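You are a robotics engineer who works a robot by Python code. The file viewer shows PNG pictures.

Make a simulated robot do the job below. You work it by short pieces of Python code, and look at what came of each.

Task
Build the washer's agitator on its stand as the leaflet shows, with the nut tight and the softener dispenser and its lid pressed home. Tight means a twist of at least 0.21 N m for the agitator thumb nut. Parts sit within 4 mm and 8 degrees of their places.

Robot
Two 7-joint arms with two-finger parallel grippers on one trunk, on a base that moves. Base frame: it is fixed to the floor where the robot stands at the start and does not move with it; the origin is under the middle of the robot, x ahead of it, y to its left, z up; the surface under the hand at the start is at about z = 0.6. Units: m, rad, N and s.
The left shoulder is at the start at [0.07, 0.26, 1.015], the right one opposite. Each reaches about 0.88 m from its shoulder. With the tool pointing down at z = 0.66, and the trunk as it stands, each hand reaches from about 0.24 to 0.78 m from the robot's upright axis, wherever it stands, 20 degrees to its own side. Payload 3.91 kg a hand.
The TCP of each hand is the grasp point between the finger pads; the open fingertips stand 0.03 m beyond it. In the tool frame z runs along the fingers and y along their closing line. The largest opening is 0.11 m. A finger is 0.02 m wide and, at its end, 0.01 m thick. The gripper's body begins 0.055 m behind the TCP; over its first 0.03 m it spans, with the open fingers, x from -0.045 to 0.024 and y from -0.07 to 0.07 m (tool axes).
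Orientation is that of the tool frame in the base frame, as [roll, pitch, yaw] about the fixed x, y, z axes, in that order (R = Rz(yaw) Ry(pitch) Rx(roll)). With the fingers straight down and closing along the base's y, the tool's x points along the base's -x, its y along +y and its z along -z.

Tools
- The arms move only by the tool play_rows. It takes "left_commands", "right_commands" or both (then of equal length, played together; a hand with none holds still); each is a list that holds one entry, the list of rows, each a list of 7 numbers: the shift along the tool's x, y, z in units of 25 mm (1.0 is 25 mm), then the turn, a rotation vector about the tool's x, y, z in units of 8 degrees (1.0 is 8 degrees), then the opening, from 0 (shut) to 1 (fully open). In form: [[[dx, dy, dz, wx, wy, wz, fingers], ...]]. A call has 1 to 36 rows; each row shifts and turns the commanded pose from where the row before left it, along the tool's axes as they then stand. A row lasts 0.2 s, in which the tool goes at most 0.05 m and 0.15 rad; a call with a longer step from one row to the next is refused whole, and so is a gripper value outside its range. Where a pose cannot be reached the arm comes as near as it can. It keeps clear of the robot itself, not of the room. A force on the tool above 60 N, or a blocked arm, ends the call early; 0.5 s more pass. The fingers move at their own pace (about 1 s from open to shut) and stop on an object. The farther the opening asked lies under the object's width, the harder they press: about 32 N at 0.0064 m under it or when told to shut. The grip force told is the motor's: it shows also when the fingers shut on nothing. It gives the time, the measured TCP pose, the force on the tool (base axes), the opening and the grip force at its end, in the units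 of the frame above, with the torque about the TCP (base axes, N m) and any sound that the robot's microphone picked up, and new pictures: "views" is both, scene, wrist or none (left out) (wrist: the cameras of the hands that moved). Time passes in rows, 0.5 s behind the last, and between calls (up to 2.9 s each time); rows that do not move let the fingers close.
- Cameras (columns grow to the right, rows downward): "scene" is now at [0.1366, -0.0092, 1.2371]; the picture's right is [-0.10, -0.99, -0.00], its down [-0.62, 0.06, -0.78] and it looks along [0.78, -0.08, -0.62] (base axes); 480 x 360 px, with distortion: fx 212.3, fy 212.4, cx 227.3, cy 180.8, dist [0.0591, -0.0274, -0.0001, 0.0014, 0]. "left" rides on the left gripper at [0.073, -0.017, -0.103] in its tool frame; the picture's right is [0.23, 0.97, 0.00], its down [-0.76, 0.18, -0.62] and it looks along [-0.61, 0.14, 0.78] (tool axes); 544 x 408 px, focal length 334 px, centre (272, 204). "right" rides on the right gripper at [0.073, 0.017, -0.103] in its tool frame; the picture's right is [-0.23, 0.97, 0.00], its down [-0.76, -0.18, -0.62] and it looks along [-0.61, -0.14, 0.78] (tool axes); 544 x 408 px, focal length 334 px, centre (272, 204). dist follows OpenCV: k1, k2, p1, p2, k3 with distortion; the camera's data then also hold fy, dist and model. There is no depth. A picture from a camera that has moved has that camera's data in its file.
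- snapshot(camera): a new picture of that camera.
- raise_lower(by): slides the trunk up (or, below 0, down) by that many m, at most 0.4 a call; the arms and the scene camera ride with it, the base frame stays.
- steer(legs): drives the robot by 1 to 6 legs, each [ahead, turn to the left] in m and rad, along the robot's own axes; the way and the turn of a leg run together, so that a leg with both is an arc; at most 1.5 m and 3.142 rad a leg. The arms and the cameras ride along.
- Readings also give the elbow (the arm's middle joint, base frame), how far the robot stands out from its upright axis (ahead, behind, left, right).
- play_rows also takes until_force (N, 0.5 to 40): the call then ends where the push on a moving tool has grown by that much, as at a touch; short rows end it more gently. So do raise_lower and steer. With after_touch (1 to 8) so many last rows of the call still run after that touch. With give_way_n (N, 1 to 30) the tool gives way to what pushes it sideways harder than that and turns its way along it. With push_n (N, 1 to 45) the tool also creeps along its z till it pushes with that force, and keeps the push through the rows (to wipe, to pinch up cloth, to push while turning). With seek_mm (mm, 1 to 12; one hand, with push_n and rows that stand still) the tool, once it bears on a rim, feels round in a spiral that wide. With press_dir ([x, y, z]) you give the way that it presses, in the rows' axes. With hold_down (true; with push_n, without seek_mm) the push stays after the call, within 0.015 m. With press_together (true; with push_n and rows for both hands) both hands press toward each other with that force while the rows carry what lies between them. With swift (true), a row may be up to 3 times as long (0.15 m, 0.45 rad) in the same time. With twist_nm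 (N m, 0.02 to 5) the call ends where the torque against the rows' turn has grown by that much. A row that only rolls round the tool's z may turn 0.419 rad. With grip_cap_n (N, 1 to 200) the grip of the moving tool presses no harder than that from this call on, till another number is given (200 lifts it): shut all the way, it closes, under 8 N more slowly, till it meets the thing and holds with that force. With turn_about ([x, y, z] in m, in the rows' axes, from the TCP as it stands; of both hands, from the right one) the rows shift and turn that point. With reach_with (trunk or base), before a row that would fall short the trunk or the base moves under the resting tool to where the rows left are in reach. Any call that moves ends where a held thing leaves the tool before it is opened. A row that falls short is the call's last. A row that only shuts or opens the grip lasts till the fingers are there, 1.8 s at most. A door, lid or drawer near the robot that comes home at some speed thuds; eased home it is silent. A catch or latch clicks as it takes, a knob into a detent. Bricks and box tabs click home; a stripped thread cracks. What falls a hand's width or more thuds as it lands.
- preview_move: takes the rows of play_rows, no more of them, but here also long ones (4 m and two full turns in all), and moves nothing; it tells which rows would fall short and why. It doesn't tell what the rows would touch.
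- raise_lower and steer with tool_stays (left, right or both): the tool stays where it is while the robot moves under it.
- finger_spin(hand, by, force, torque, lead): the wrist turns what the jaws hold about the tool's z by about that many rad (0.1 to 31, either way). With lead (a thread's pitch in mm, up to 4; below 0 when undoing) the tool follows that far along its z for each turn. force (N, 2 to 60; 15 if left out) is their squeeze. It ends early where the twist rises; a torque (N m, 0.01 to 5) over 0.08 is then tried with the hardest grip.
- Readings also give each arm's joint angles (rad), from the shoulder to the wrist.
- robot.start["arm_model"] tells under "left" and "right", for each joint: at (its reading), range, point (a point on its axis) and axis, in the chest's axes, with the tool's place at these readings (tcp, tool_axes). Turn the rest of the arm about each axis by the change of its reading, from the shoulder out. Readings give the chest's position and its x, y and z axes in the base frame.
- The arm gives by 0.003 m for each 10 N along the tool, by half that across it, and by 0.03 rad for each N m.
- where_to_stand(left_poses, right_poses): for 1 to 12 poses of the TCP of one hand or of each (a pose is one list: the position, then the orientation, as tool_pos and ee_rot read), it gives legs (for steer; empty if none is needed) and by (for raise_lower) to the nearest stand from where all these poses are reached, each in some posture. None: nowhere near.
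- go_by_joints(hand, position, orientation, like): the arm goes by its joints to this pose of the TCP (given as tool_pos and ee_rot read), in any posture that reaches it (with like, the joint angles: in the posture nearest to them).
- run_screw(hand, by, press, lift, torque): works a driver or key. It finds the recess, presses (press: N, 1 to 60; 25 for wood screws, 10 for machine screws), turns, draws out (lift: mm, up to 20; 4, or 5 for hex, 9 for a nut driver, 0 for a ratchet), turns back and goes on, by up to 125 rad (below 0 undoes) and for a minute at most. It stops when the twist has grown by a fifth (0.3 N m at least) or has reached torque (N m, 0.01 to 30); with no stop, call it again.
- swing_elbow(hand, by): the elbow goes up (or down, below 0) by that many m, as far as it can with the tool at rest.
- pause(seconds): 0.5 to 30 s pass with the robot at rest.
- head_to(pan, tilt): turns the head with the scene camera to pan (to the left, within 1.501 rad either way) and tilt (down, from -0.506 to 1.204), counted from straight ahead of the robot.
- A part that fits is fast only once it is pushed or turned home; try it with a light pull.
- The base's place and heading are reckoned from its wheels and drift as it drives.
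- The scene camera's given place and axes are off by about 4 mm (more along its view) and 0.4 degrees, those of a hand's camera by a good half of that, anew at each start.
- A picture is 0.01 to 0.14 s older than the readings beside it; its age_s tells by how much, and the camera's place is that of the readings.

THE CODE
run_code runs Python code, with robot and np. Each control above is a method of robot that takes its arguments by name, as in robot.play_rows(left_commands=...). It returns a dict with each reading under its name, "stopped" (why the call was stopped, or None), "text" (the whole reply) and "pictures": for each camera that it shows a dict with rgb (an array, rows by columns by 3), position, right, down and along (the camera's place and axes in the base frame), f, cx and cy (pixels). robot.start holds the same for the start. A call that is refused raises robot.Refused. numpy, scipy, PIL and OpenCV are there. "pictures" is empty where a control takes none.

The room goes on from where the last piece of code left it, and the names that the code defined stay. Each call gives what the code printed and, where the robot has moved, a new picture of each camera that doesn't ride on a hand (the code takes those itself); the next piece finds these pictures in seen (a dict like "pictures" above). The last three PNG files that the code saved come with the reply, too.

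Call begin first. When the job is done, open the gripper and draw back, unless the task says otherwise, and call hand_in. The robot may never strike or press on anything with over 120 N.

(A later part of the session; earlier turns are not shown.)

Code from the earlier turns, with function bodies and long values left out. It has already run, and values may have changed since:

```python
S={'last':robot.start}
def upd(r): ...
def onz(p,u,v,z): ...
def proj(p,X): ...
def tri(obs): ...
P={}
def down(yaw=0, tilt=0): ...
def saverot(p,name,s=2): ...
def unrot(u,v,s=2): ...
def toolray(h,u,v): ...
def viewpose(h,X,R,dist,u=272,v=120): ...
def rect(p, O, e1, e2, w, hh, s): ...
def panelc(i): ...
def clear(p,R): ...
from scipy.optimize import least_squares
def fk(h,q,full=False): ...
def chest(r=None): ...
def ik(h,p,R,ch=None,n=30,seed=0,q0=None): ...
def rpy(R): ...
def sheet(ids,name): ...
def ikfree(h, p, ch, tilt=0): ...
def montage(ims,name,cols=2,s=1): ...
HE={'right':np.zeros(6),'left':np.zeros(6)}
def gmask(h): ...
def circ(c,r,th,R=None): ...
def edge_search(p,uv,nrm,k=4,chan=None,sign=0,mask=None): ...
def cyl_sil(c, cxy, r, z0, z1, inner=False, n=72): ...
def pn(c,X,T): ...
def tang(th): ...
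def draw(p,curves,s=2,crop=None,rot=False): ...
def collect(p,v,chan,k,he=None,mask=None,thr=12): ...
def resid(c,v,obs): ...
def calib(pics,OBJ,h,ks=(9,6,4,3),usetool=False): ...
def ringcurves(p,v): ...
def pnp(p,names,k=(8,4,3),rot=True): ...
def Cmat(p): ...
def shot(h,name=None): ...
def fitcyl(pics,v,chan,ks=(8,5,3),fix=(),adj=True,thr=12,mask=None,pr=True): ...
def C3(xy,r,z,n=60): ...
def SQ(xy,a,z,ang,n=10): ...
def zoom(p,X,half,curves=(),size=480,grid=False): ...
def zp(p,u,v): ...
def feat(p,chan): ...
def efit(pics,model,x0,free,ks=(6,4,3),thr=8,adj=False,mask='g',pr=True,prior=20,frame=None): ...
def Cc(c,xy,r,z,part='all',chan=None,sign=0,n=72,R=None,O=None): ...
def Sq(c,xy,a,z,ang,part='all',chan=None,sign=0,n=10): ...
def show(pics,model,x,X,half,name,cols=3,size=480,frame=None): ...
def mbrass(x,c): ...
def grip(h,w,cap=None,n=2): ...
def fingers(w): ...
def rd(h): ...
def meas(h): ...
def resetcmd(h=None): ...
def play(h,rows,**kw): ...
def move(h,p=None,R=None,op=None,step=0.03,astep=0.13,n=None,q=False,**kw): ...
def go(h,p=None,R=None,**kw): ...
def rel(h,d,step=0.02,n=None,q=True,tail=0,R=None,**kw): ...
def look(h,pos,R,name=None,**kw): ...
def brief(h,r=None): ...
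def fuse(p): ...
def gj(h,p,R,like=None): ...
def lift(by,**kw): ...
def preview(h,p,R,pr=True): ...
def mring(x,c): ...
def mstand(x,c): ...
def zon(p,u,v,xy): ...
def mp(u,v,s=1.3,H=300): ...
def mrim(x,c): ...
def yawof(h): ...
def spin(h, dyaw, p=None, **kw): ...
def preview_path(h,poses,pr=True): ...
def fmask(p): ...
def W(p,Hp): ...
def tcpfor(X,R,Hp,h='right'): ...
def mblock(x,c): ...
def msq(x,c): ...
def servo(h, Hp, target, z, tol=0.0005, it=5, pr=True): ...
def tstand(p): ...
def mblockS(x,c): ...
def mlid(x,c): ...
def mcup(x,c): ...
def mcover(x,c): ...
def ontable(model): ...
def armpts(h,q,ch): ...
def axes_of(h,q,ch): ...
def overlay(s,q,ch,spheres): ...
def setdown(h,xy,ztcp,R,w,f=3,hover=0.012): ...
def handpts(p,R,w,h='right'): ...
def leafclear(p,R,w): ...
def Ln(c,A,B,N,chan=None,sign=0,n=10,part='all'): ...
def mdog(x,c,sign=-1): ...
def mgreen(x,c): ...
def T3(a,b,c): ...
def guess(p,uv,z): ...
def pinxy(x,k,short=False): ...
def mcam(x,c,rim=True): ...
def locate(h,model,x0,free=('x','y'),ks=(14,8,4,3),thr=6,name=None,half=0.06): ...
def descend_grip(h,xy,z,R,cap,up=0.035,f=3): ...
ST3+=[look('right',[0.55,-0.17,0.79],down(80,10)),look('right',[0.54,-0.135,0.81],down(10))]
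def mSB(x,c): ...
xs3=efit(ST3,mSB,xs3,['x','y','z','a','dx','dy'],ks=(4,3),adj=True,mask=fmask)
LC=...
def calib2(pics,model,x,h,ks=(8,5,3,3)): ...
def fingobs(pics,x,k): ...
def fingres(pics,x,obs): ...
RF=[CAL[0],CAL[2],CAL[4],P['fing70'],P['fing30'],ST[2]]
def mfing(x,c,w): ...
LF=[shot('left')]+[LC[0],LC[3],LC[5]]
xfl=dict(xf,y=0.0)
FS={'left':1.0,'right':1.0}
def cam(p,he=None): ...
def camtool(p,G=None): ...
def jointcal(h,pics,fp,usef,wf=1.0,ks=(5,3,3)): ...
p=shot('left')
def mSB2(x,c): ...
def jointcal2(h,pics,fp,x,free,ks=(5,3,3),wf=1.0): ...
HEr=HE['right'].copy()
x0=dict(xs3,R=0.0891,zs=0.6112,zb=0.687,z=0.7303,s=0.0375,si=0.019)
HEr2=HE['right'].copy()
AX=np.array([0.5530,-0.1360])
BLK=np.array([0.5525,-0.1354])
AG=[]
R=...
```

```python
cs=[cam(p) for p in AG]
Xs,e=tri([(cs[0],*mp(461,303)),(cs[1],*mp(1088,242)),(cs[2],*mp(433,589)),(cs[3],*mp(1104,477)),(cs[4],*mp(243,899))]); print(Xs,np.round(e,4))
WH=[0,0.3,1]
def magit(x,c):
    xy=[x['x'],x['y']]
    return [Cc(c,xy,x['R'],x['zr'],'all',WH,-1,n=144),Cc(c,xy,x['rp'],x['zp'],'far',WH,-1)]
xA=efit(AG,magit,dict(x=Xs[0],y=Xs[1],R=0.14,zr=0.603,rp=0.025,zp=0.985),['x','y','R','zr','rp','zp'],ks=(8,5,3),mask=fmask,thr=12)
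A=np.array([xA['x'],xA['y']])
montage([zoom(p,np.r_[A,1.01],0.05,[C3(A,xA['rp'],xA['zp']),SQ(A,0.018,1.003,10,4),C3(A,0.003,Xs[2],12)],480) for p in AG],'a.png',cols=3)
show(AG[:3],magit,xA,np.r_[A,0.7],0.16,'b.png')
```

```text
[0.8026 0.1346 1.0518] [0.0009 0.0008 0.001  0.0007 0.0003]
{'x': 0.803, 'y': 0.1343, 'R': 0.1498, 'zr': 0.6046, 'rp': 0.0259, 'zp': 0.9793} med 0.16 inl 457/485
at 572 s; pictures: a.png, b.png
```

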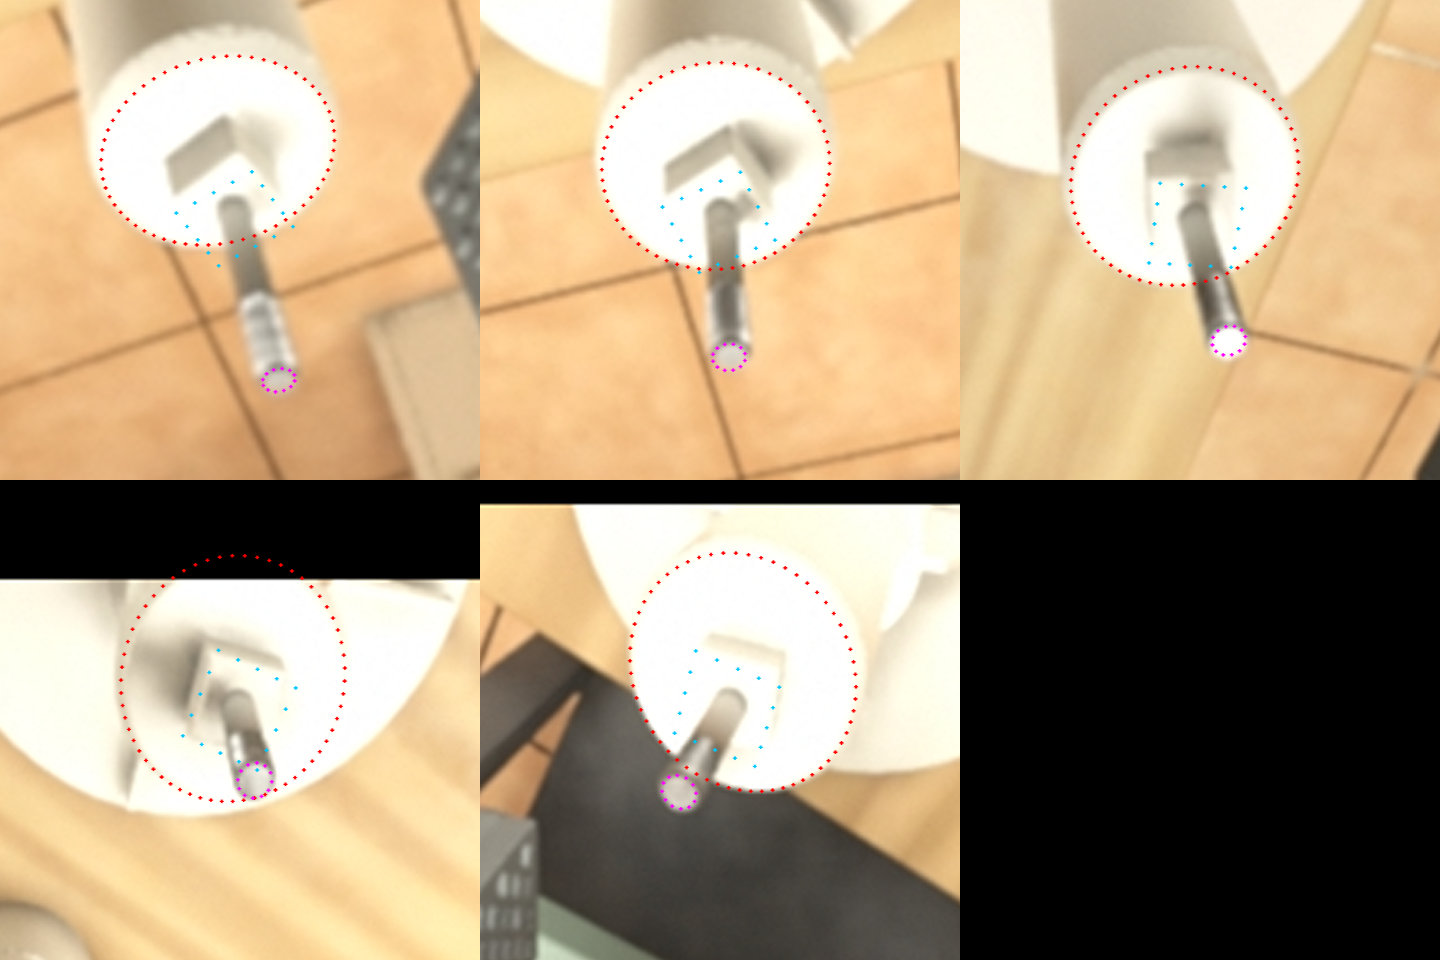

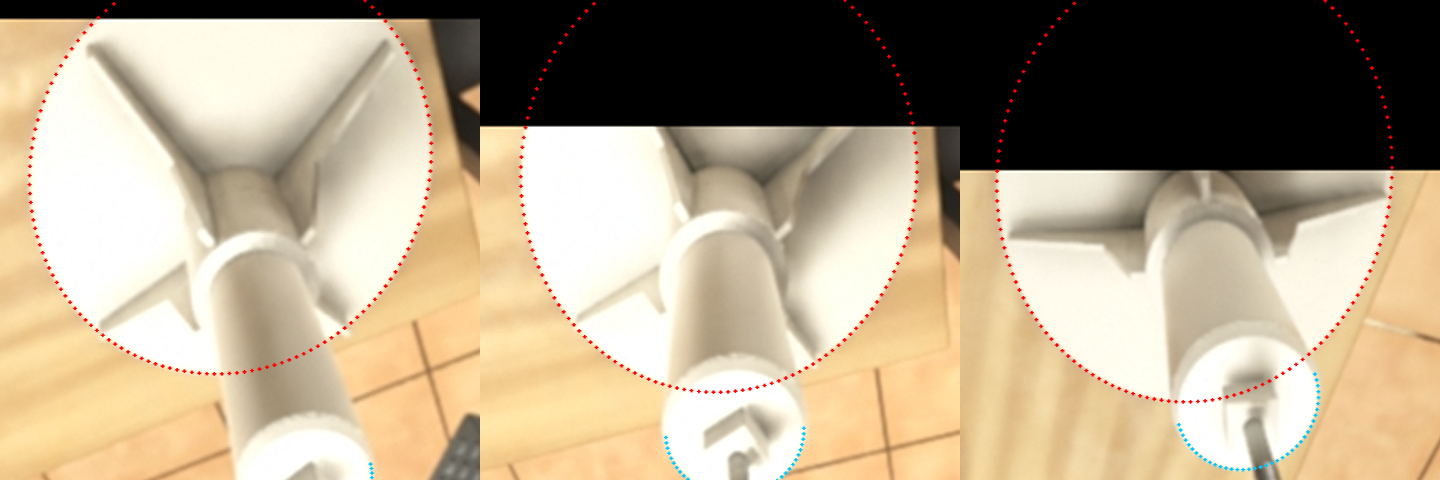

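```python
for p,uvs in [(AG[0],[(90,48),(388,42),(103,325)]),(AG[2],[(1010,233),(1385,194)])]:
    for uv in uvs:
        X=onz(*zp(p,*uv),0.615)[:2]-A; print(np.round(np.degrees(np.arctan2(X[1],X[0])),1),np.round(np.linalg.norm(X),4),end=' | ')
print()
def magsq(x,c):
    xy=[x['x'],x['y']]
    return [Sq(c,xy,x['s'],x['z1'],x['a'],'near',[1,1,1],-1),Sq(c,xy,x['s'],x['z0'],x['a'],'near',[1,1,1],1)]
xAs=efit(AG[:3],magsq,dict(x=A[0],y=A[1],s=0.018,z1=0.996,z0=0.981,a=15),['z1','z0','a'],ks=(3,2.5),mask=fmask,thr=5)
montage([zoom(p,np.r_[A,1.0],0.035,[SQ(A,0.018,xAs['z1'],xAs['a'],4),SQ(A,0.018,xAs['z0'],xAs['a'],4)],480) for p in AG],'a.png',cols=3)
```

```text
-161.5 0.1412 | 109.1 0.1427 | -70.8 0.1389 | -161.9 0.1407 | 19.1 0.1431 | 
{'z1': 0.996, 'z0': 0.9814, 'a': 18.3556} med 0.23 inl 75/96
at 572 s; pictures: a.png
```

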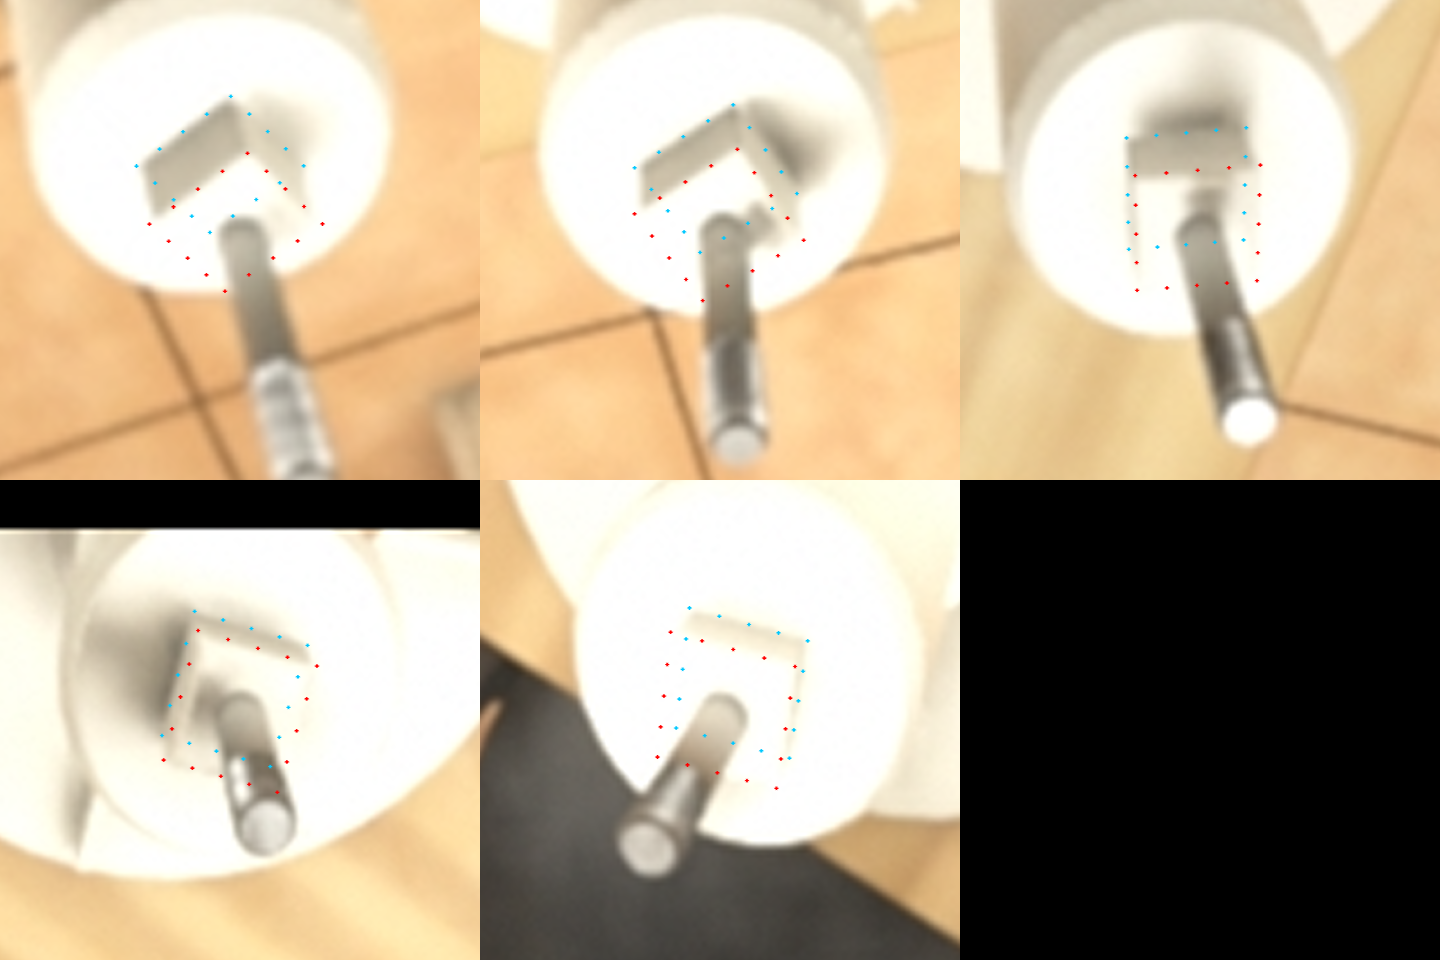

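```python
A=np.array([0.8028,0.1344]); R=down(-71.3)
spin('left',178.7,np.r_[A-[0.01,0],1.13])
grip('left',0.04)
go('left',np.r_[A,1.09],R)
r=move('left',np.r_[A,1.035],R,step=0.006,until_force=2.5)
p=shot('left')
xx=efit([p],lambda x,c:magit(x,c)[1:],xA,['x','y'],mask=fmask,ks=(4,3)); 
xy=efit([p],lambda x,c:magit(x,c)[:1],xA,['x','y'],mask=fmask,ks=(4,3)); print(p['tp'])
montage([zoom(p,np.r_[A,1.0],0.05,[SQ(A,0.0175,0.996,18.7,6),SQ(A,0.0175,0.9814,18.7,6),C3(A,0.003,1.052,12)],700)],'a.png',cols=1)
```

```text
left p [0.8028 0.134  1.036 ] z [ 0.002  0.003 -1.   ] yaw -71.5 F [-0.9, -0.1, 0.6] T [0.01, -0.02, 0.0] w 0.0398 0.1 | stop:  | 
{'x': 0.8026, 'y': 0.1344} med 0.27 inl 25/29
{'x': 0.8034, 'y': 0.1344} med 0.05 inl 45/46
[0.803  0.1339 1.0365]
at 583 s; pictures: scene, a.png
```

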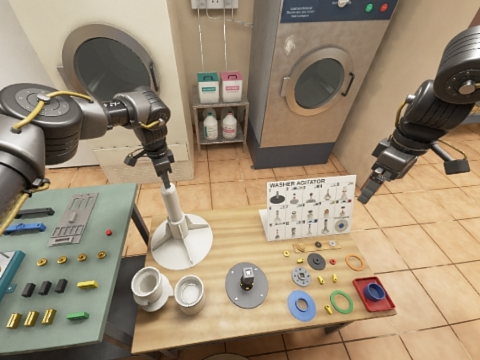

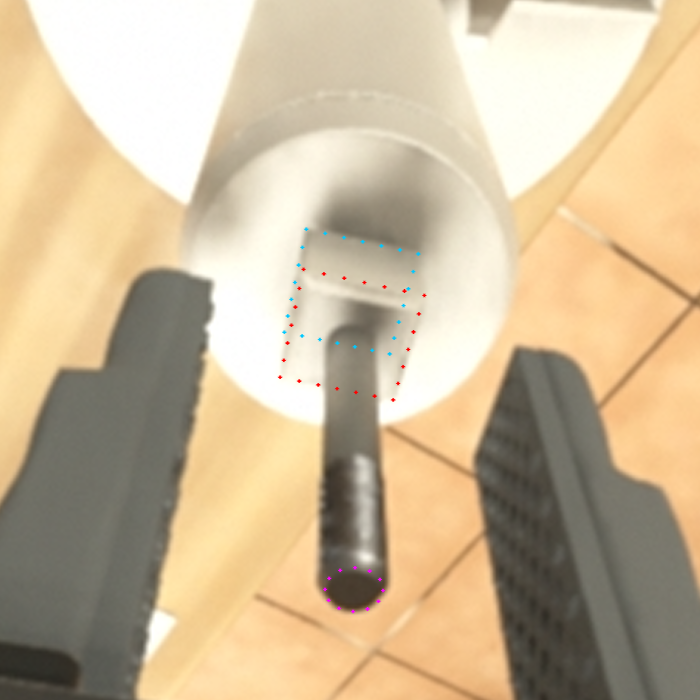

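```python
r=move('left',np.r_[A,1.008],R,step=0.002,until_force=2.5)
zt=meas('left')[0][2]
rel('left',[0,0,0.001])
grip('left',0.0,cap=200,n=4); brief('left'); zA0=meas('left')[0][2]
p0=shot('left','agit_on_table')
rel('left',[0,0,0.02],n=10,tail=3); brief('left')
p=shot('left','agit_up')
Hr=dict(x=0,y=0,R=0.1498,zr=0.6046-zA0)
mr=lambda x,c:[Cc(c,[x['x'],x['y']],x['R'],x['zr'],'all',WH,-1,n=240)]
h0=efit([p0],mr,Hr,['x','y'],frame='H',mask=fmask,ks=(6,3)); h1=efit([p],mr,Hr,['x','y'],frame='H',mask=fmask,ks=(8,4,3))
montage([p0['rgb'][:300],p['rgb'][:300]],'a.png',s=1.3)
```

```text
left p [0.803  0.1346 1.0096] z [ 0.001  0.002 -1.   ] yaw -71.5 F [-0.1, -0.2, 0.2] T [-0.03, 0.01, 0.0] w 0.0398 0.0 | stop: stopped in row 14 (left hand): the force on the tool changed by as much as was asked; the commanded pose now lies on the row's line, as far along as the tool got | 
left p [0.8032 0.1344 1.0109] z [-0.001  0.002 -1.   ] yaw -71.4 F [-0.29, -0.07, 0.02] T [-0.01, 0.04, 0.01] w 0.0179 32.3 | stop:  | 
left p [0.8025 0.135  1.0314] z [-0.     0.003 -1.   ] yaw -71.5 F [-0.02, 0.06, -7.12] T [-0.02, 0.06, 0.01] w 0.0179 32.0 | stop:  | 
{'x': -0.0003, 'y': -0.0004} med 0.14 inl 78/80
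{'x': 0.0001, 'y': -0.0003} med 0.10 inl 77/79
at 591 s; pictures: scene, a.png
```

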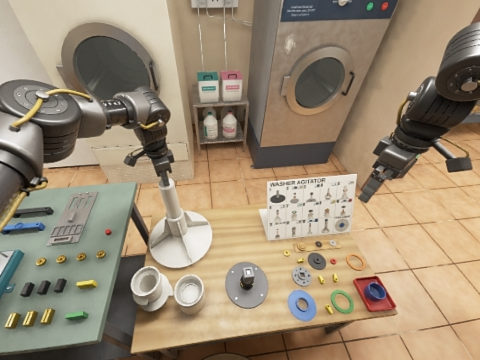

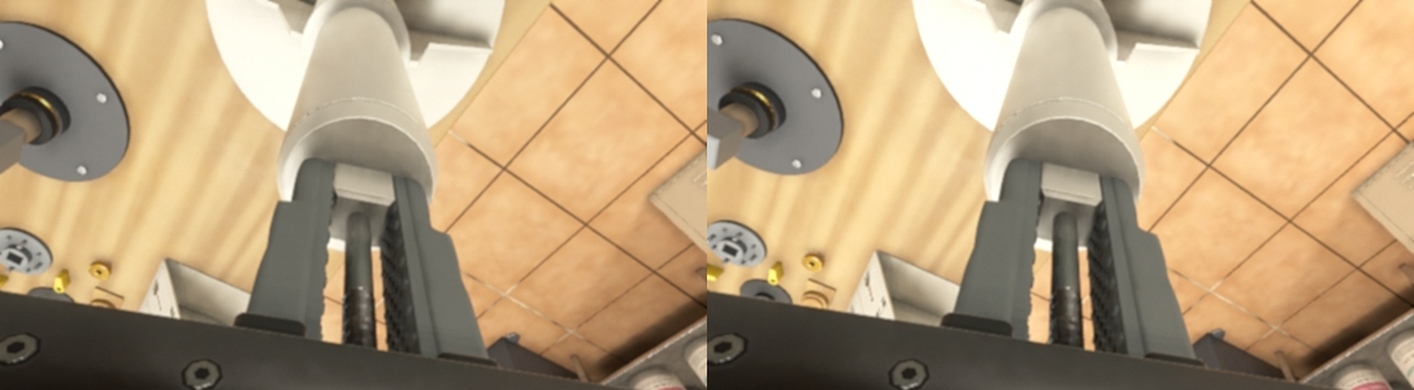

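```python
S['fload']=9
R=down(-71.5)
go('left',[0.79,0.09,1.05],R,step=0.008)
go('left',[0.76,0.0,1.06],down(-80),step=0.01)
go('left',[0.76,0.0,1.18],down(-91.5),step=0.012)
lift(0.07); print(chest()[0]); brief('left')
go('left',[0.64,-0.07,1.26],down(-91.5),step=0.01)
p=shot('left'); h1=efit([p],mr,Hr,['x','y'],frame='H',mask=fmask,ks=(8,4,3))
for yaw,tl,pos in [(25,85,[0.47,-0.15,0.78]),(40,85,[0.49,-0.20,0.78]),(55,85,[0.52,-0.24,0.78])]:
    print(yaw)
    for o in ik('right',pos,down(yaw,tl),n=20): print('  %.2f'%o[0],o[1],o[2])
brief('right'); print(S['last']['right_joint angles'])
```

```text
[0.1128 0.0128 1.4121]
left p [0.7608 0.     1.2504] z [-0.008 -0.    -1.   ] yaw -91.5 F [0.0, 0.0, -7.1] T [0.05, -0.04, 0.0] w 0.0179 31.8 | stop:  | 
{'x': 0.0003, 'y': 0.0001} med 0.08 inl 78/81
25
  0.64 [-0.0043  0.2346 -1.0762  0.8881  0.6208  0.6348  0.5683] [ 0.1457 -0.3181  1.0396]
  0.61 [-0.0879  0.206  -0.765   0.9636  0.2469  0.6932  0.2639] [ 0.123  -0.3096  1.0388]
  0.43 [-0.1387  0.0316 -0.0908  0.887  -0.6241  0.634  -0.4292] [ 0.1191 -0.2613  1.0351]
  0.32 [-0.0268 -0.0792  0.4371  0.5896 -1.1471  0.3857 -0.9484] [ 0.1622 -0.2414  1.0352]
  0.11 [ 0.5145 -0.1619  2.4592  0.6391  1.0961 -1.6477  2.2562] [ 0.3107 -0.2386  1.0743]
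40
  0.76 [ 0.1188  0.3636 -1.0466  0.827   0.2727  0.8387  0.5101] [ 0.1835 -0.3724  1.0552]
  0.73 [ 0.0664  0.3282 -0.7225  0.8369 -0.1961  0.8425  0.1329] [ 0.1736 -0.3639  1.0515]
  0.68 [ 0.063   0.2826 -0.5218  0.776  -0.4994  0.8201 -0.1179] [ 0.1779 -0.3525  1.0487]
  0.60 [ 0.0978  0.2295 -0.3293  0.6397 -0.8008  0.78   -0.3908] [ 0.1953 -0.3406  1.0479]
  0.36 [ 0.5189 -0.0319  2.2065  0.435   1.0142 -1.5604  2.52  ] [ 0.3101 -0.2937  1.0757]
55
  0.33 [ 0.372   0.2978 -1.1757  0.3697 -0.0077  1.2303  0.4499] [ 0.2736 -0.3598  1.0734]
  0.25 [ 0.4581  0.0136  1.9585  0.2862 -0.2537 -1.5917 -2.4605] [ 0.2919 -0.3122  1.0698]
right p [ 0.5507 -0.4198  1.2602] z [-0.002 -0.    -1.   ] yaw 30.1 F [0.0, -0.4, -0.2] T [0.01, -0.01, 0.0] w 0.1098 0.0 | stop:  | 
[2.196, 0.785, -2.173, 1.873, -1.316, 0.368, 1.901]
at 603 s; pictures: scene
```

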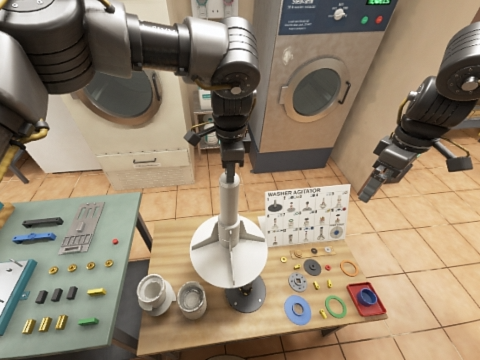

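```python
path=[([0.48,-0.45,1.0],down(30,35)),([0.42,-0.36,0.84],down(35,80)),([0.475,-0.215,0.78],down(40,85))]
if preview_path('right',path):
    for pos,R in path: go('right',pos,R); print(S['last']['right_joint angles'])
    upd(robot.pause(seconds=0.5)); p=shot('right','under1'); saverot(p,'a.png')
```

```text
12 every row is in reach
[1.379, 1.318, -2.173, 1.983, -0.218, -0.202, 1.276]
[0.286, 0.763, -1.88, 1.026, 1.187, 0.456, 1.222]
[0.202, 0.262, -1.573, 0.433, 1.075, 0.773, 1.25]
at 611 s; pictures: scene, a.png
```

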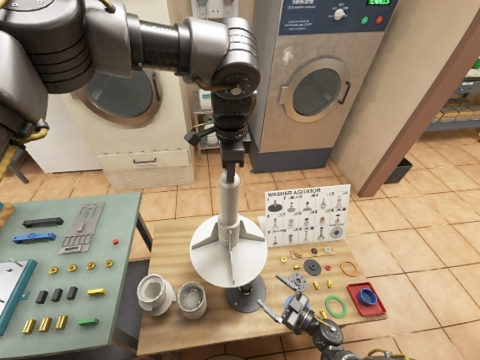

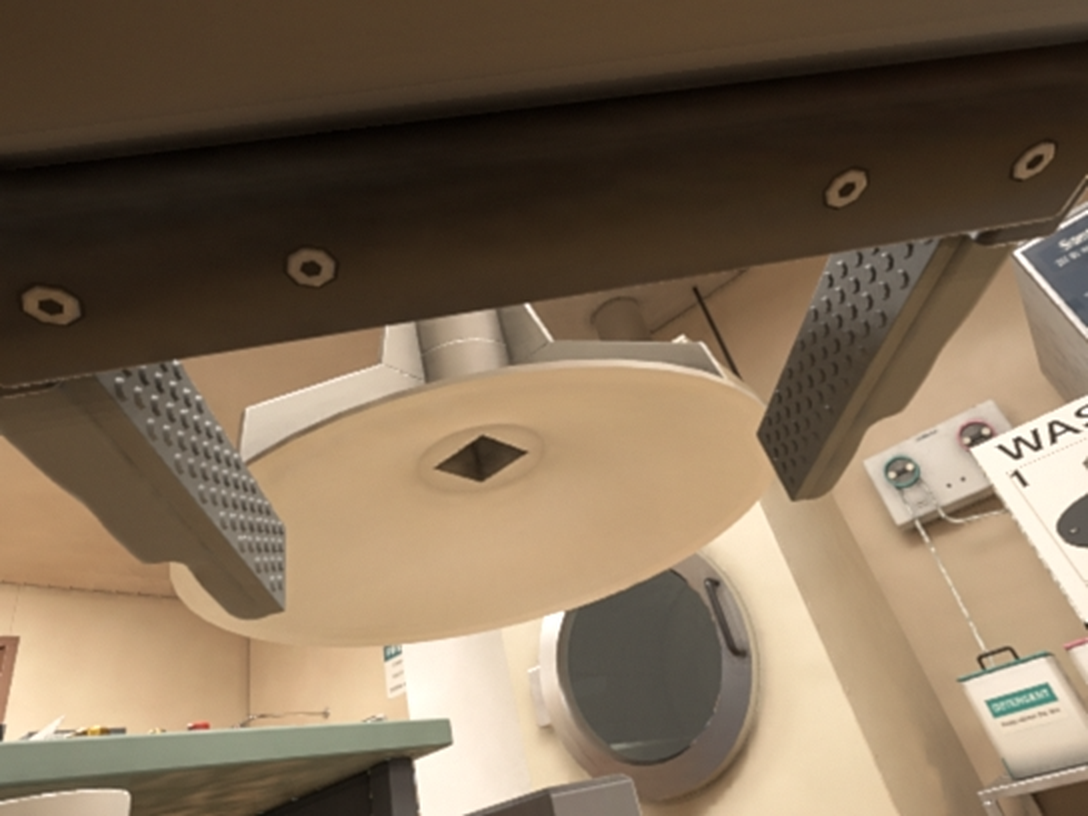

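```python
p=P['under1']; c=cam(p); pl,Rl=meas('left'); print(pl,Rl[:,2]); ctr=pl+Rl[:,2]*0.411; print(ctr)
uv=[unrot(434,467),unrot(482,435),unrot(529,453),unrot(482,481)]
print([zon(c,*u,ctr[:2]) for u in [np.mean(uv,0)]])
def munder(x,c):
    xy=[x['x'],x['y']]
    return [Cc(c,xy,0.15,x['zr'],'far',n=144),Cc(c,xy,0.15,x['zr']+0.004,'near',n=144),Sq(c,xy,x['s'],x['z'],x['a'],'all',[1,1,1],1)]
z=zon(c,*np.mean(uv,0),ctr[:2])[2]
xu=efit([p],munder,dict(x=ctr[0],y=ctr[1],zr=ctr[2],s=0.04,z=z,a=-1.5),['x','y','zr','s','z','a'],mask=fmask,ks=(5,3,2.5),thr=6,prior=100)
show([p],munder,xu,[ctr[0],ctr[1],z],0.16,'a.png',size=1000)
```

```text
[ 0.6374 -0.0697  1.2601] [ 0.0092 -0.0023 -1.    ]
[ 0.6412 -0.0707  0.8491]
[array([ 0.6413, -0.0708,  0.9024])]
{'x': 0.6461, 'y': -0.0667, 'zr': 0.8516, 's': 0.0385, 'z': 0.9055, 'a': -1.7088} med 0.20 inl 110/136
at 611 s; pictures: a.png
```

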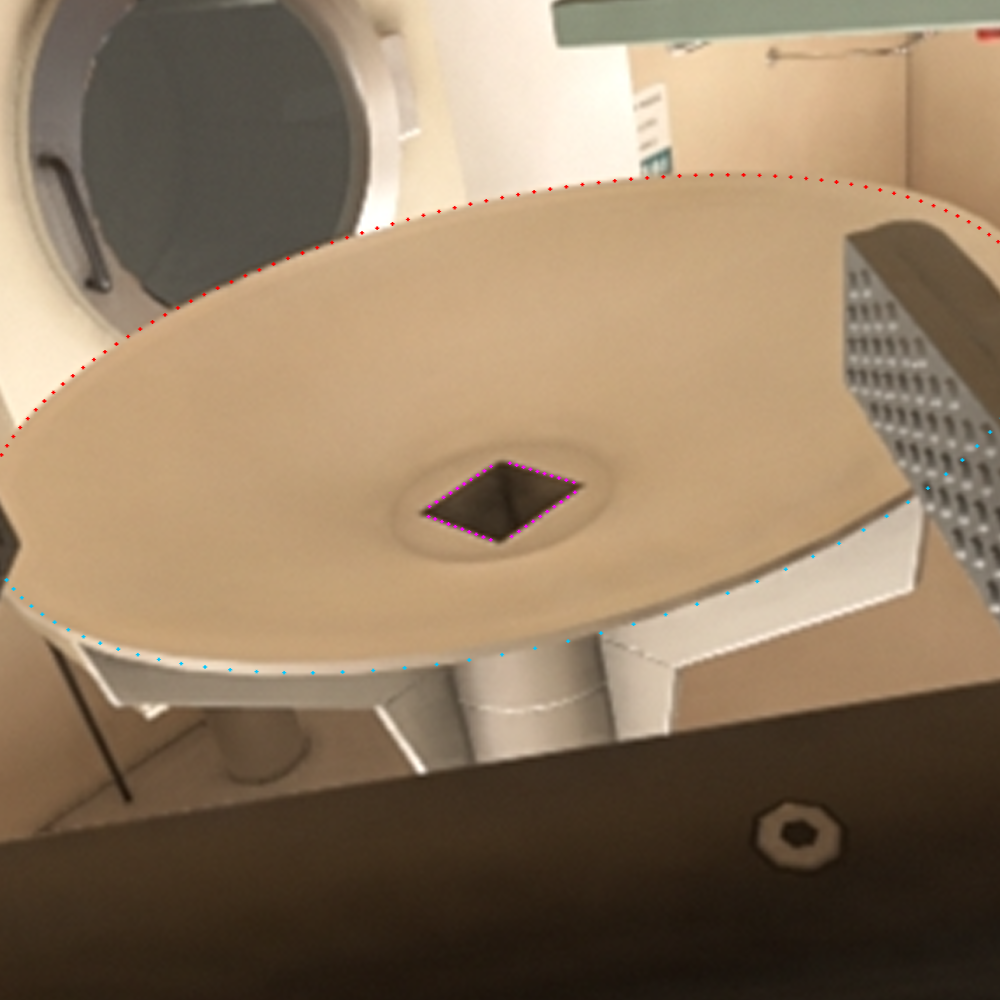

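```python
go('right',[0.385,-0.285,0.82],down(40,80))
lift(-0.07); brief('right'); brief('left')
Hm=[0.0002,0.0,-0.358]; Hrim=[0.0002,0,-0.411]
R=down(-91.5)
go('left',np.r_[BLK,1.19],R,step=0.008)
go('left',np.r_[BLK,1.13],R,step=0.008)
print(preview('right',[0.385,-0.285,0.71],down(40,72)))
go('right',[0.385,-0.285,0.71],down(40,72),step=0.015)
upd(robot.pause(seconds=1)); pl=shot('left'); pr_=shot('right')
h1=efit([pl],mr,Hr,['x','y'],frame='H',mask=fmask,ks=(8,4,3))
print('mouth',W(pl,[h1['x']*.87,h1['y']*.87,-0.358]),pl['tR'][:,2])
saverot(pr_,'a.png')
```

```text
right p [ 0.3843 -0.2849  0.7508] z [ 0.757  0.631 -0.172] yaw 39.8 F [-0.2, -0.3, -0.3] T [0.01, 0.03, -0.01] w 0.1098 0.1 | stop:  | 
left p [ 0.6371 -0.0712  1.1898] z [ 0.012 -0.003 -1.   ] yaw -91.4 F [0.0, 0.0, -7.2] T [-0.02, 0.06, 0.01] w 0.0177 32.2 | stop:  | 
every row is in reach
True
{'x': 0.0006, 'y': 0.0002} med 0.11 inl 77/80
mouth [ 0.5522 -0.1357  0.7719] [-0.0035  0.0017 -1.    ]
at 621 s; pictures: scene, a.png
```

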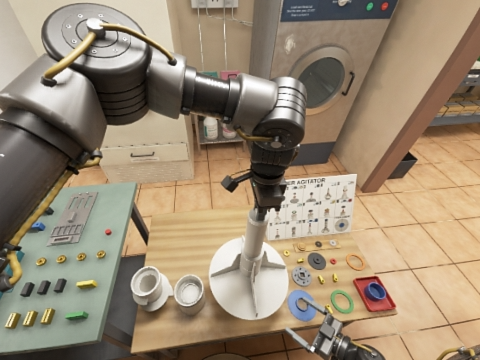

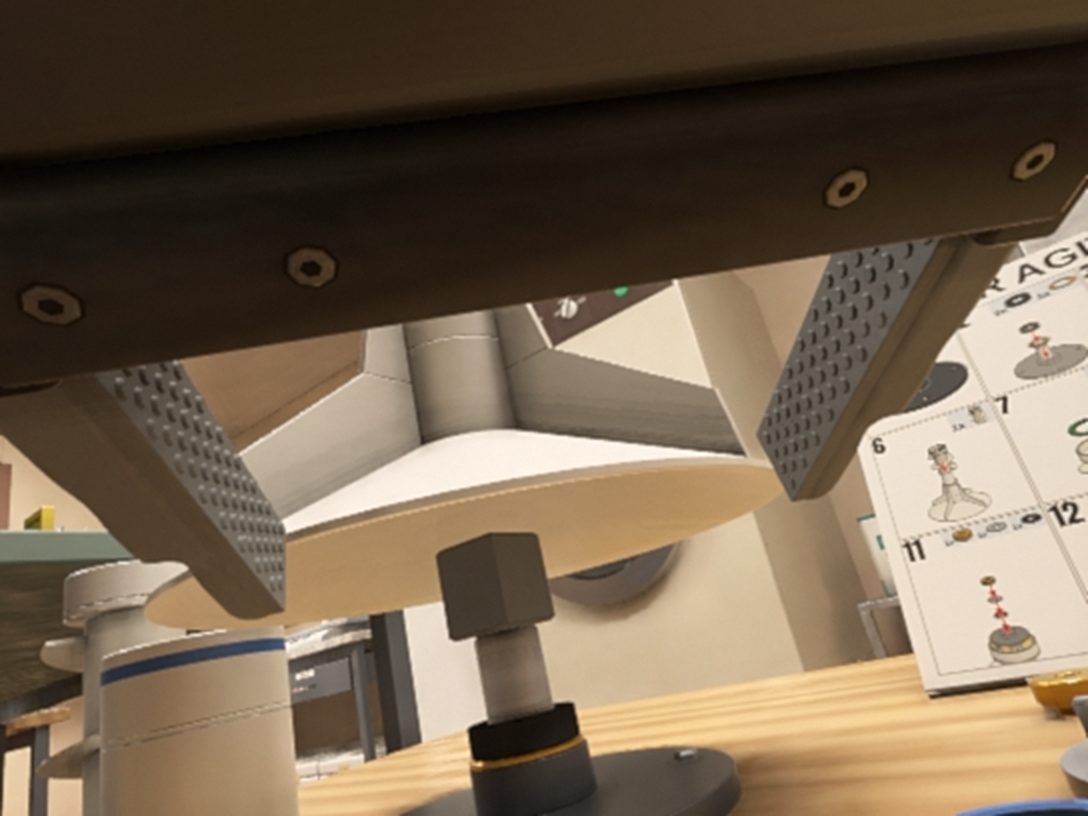

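```python
Hm=[0.0004,0.0001,-0.358]
r=move('left',np.r_[BLK,1.094],R,step=0.005,until_force=2)
p,d=servo('left',Hm,lambda p:BLK,0.735,tol=0.0008)
pr_=shot('right')
montage([zoom(pr_,np.r_[AX,0.72],0.1,[C3(BLK,0.15,W(p,Hrim)[2],200),SQ(BLK,0.038,0.6855,-1.5),C3(BLK,0.0345,0.77)],800)[::-1,::-1]],'a.png',cols=1)
r=rel('left',[0,0,-0.016],n=12,until_force=3,q=False)
p=shot('left'); print(W(p,Hm))
```

```text
left p [ 0.5531 -0.1334  1.0938] z [-0.004  0.004 -1.   ] yaw -91.3 F [0.4, -1.0, -7.5] T [-0.02, -0.02, 0.01] w 0.0177 31.6 | stop:  | 
  servo [ 0.54 -2.54 -1.  ]
  servo [ 1.03 -0.36 -0.91]
  servo [-0.99  0.12 -1.41]
  servo [-0.29  0.54 -0.76]
left p [ 0.5543 -0.1365  1.0766] z [-0.003  0.003 -1.   ] yaw -91.2 F [-0.5, -0.8, -7.8] T [0.02, 0.02, 0.02] w 0.0177 31.3 | stop:  | 
[ 0.5535 -0.1356  0.7193]
at 629 s; pictures: scene, a.png
```

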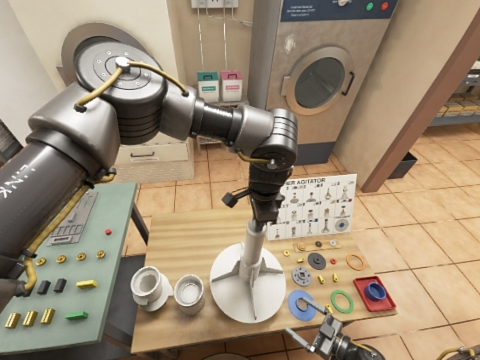

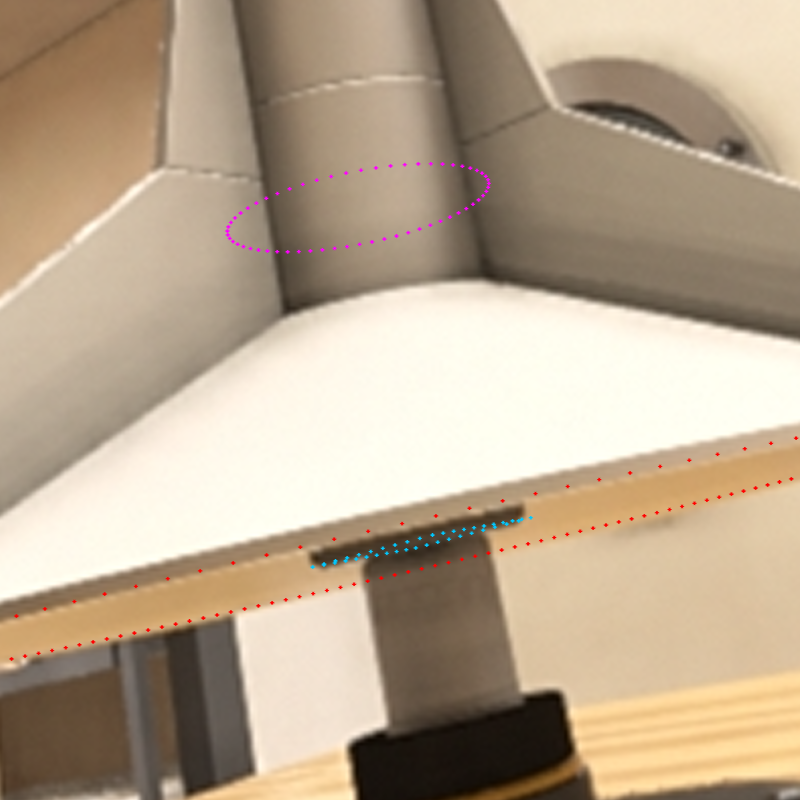

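```python
r=rel('left',[0,0,-0.05],n=25,until_force=9,q=False)
upd(robot.pause(seconds=0.5)); brief('left')
p=shot('left'); print(W(p,Hm),W(p,Hrim))
pr_=shot('right'); saverot(pr_,'a.png')
```

```text
left p [ 0.5516 -0.1358  1.0304] z [ 0.001  0.004 -1.   ] yaw -91.2 F [0.4, -0.1, -4.9] T [-0.01, 0.02, 0.0] w 0.0177 31.9 | stop: stopped in row 25 (left hand): the force on the tool changed by as much as was asked; the commanded pose now lies on the row's line, as far along as the tool got | 
left p [ 0.5517 -0.1359  1.0305] z [-0.     0.004 -1.   ] yaw -91.2 F [-0.02, 0.06, -5.2] T [0.05, 0.04, -0.01] w 0.0177 31.5 | stop:  | 
[ 0.5517 -0.1358  0.6732] [ 0.5516 -0.1354  0.6202]
at 635 s; pictures: scene, a.png
```

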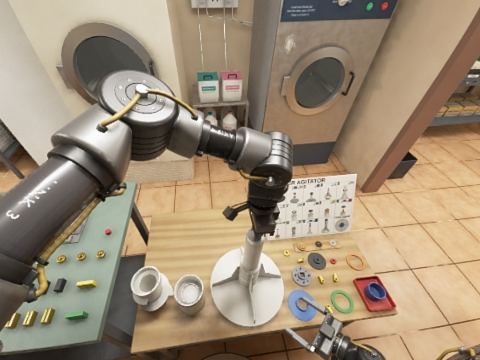

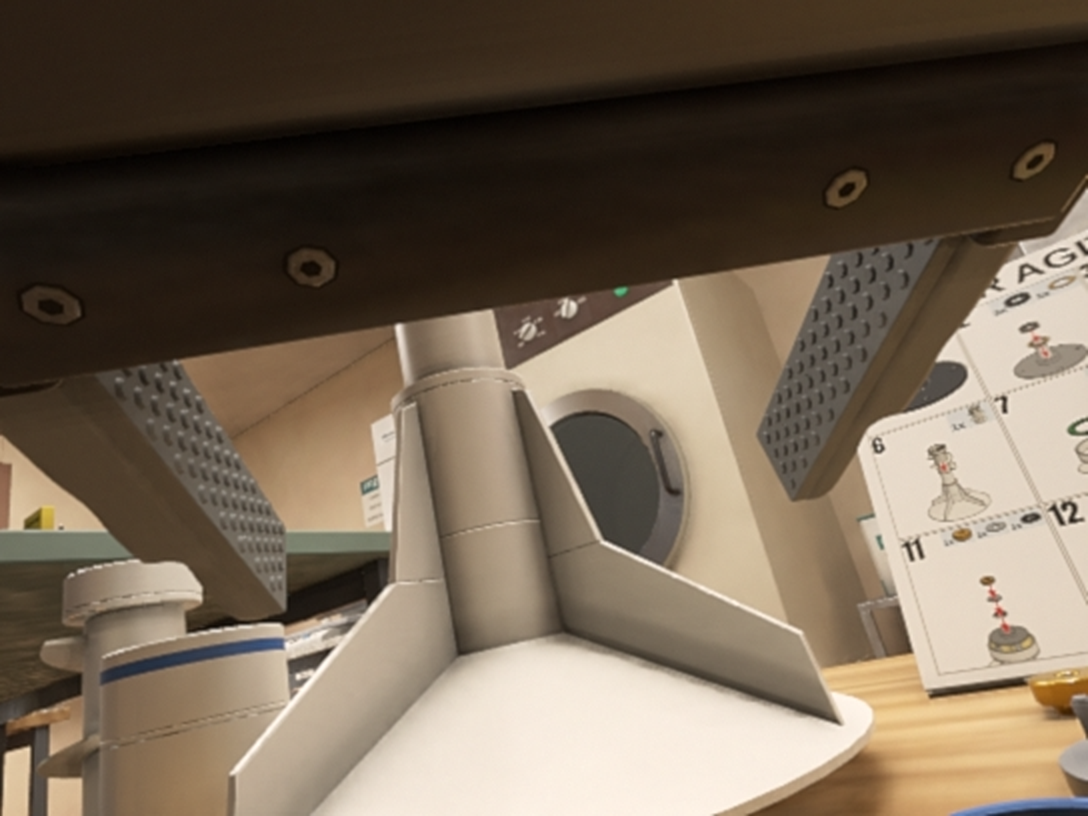

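```python
r=rel('left',[0,0,-0.008],n=10,until_force=14,q=False)
upd(robot.pause(seconds=0.5)); brief('left'); print(meas('left')[0][2]-0.411)
grip('left',0.045,n=3); brief('left')
S['fload']=2.5
rel('left',[0,0,0.05],n=4)
grip('left',0.11)
AT=[look('left',np.r_[AX+[0,0.02],1.14],down(-91)),look('left',np.r_[AX+[-0.02,0.0],1.14],down(-30)),look('left',np.r_[AX+[0.01,0.01],1.15],down(-150))]
xA2=efit(AT,magit,dict(xA,x=AX[0],y=AX[1],zr=0.6246,zp=0.9993),['x','y'],ks=(8,5,3),mask=fmask,thr=12)
xT=efit(AT,lambda x,c:magit(x,c)[1:],dict(xA2),['x','y'],ks=(8,5,3),mask=fmask,thr=12)
montage([zoom(p,np.r_[AX,1.03],0.05,[C3(AX,xA['rp'],0.9993),SQ(AX,0.018,1.016,-1.3,4),C3(AX,0.003,1.072,12)],480) for p in AT],'a.png',cols=3)
```

```text
left p [ 0.5528 -0.1364  1.0309] z [-0.003  0.005 -1.   ] yaw -91.2 F [0.4, 0.0, -4.9] T [-0.02, -0.17, 0.03] w 0.0177 32.0 | stop: stopped in row 8 (left hand): the force on the tool changed by as much as was asked; the commanded pose now lies on the row's line, as far along as the tool got | 
left p [ 0.5529 -0.1364  1.031 ] z [-0.002  0.005 -1.   ] yaw -91.2 F [0.13, 0.27, -5.12] T [-0.01, -0.14, 0.01] w 0.0177 31.8 | stop:  | 
0.6200197305076629
left p [ 0.5534 -0.1361  1.0304] z [-0.002  0.005 -1.   ] yaw -91.2 F [0.12, 0.1, -0.65] T [0.0, -0.03, -0.01] w 0.0448 0.0 | stop:  | 
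{'x': 0.5519, 'y': -0.136} med 0.39 inl 203/266
{'x': 0.5522, 'y': -0.1357} med 0.56 inl 56/102
at 651 s; pictures: scene, a.png
```

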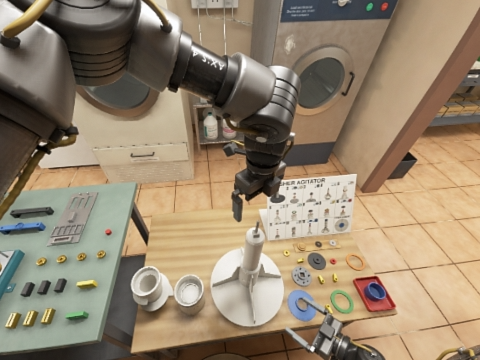

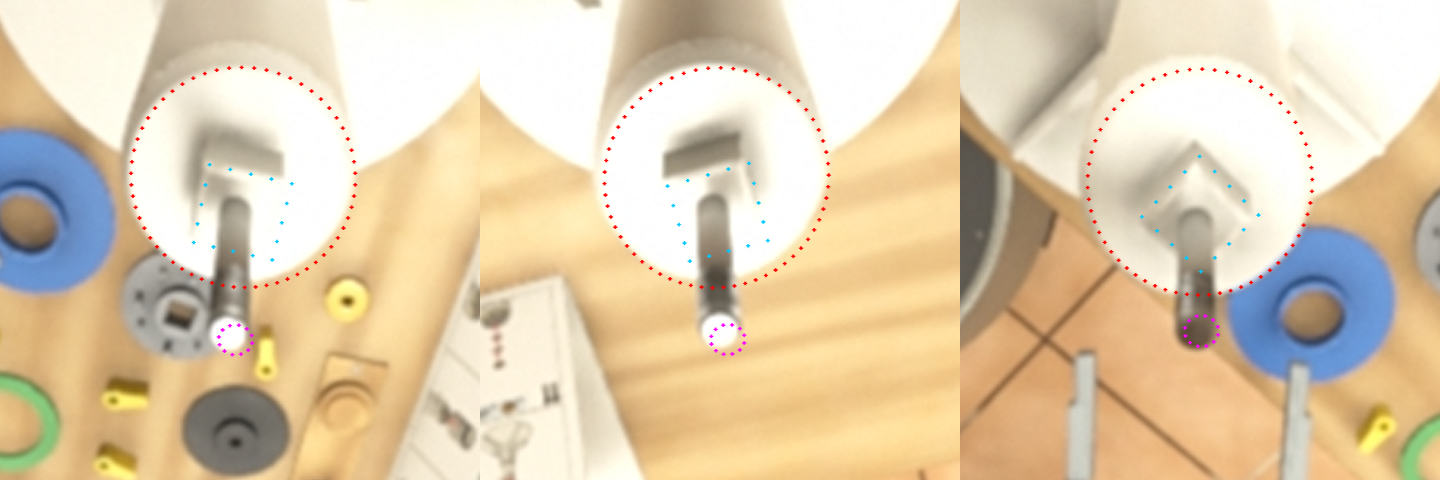

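```python
go('left',[0.55,0.05,1.22],down(-130)); go('left',[0.58,0.30,1.30],down(-128))
path=[([0.40,-0.36,0.84],down(35,70)),([0.48,-0.45,1.0],down(30,30)),([0.54,-0.48,1.10],down(10,0))]
if preview_path('right',path):
    for pos,R in path: go('right',pos,R); print(S['last']['right_joint angles'])
    lift(-0.30); print(chest()[0]); brief('left'); brief('right')
    OR=[look('right',[0.54,-0.62,0.70],down(10)),look('right',[0.56,-0.645,0.68],down(80)),look('right',[0.574,-0.64,0.67],down(-20))]
    print(OR[-1]['q'])
    ORG=[0.6,-0.3,-1]
    def morange(x,c):
        xy=[x['x'],x['y']]; ch=ORG
        return [Cc(c,xy,x['ro'],x['z'],'far',ch,-1),Cc(c,xy,x['ro'],x['z'],'near',[1,1,0],-1),Cc(c,xy,x['ri'],x['z'],'near',ch,1),Cc(c,xy,x['ri'],x['z'],'far',[1,1,0],1)]
    xo=efit(OR,morange,dict(x=0.576,y=-0.639,z=0.605,ro=0.037,ri=0.029),['x','y','z','ro','ri'],ks=(8,5,3),mask=fmask,thr=5,adj=True)
    show(OR,morange,xo,[xo['x'],xo['y'],0.605],0.055,'a.png')
```

```text
11 every row is in reach
[0.548, 1.058, -2.126, 1.656, 0.965, 0.201, 0.913]
[1.379, 1.389, -1.829, 2.105, -0.654, -0.223, 1.443]
[1.861, 0.96, -1.944, 1.766, -1.408, 0.138, 2.037]
[0.111  0.0133 1.0439]
left p [0.583  0.2995 0.9989] z [ 0.003 -0.003 -1.   ] yaw -128.0 F [-0.3, -0.6, 0.1] T [-0.03, -0.03, 0.02] w 0.1096 0.1 | stop:  | 
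right p [ 0.5401 -0.4799  0.798 ] z [-0.005 -0.002 -1.   ] yaw 10.0 F [-0.1, 0.2, 0.7] T [0.02, 0.0, 0.02] w 0.1098 0.1 | stop:  | 
[1.443, 0.878, -1.803, 0.876, -1.264, 0.143, 1.803]
{'x': 0.5809, 'y': -0.6402, 'z': 0.6076, 'ro': 0.0377, 'ri': 0.0286} med 0.20 inl 369/408
at 676 s; pictures: scene, a.png
```

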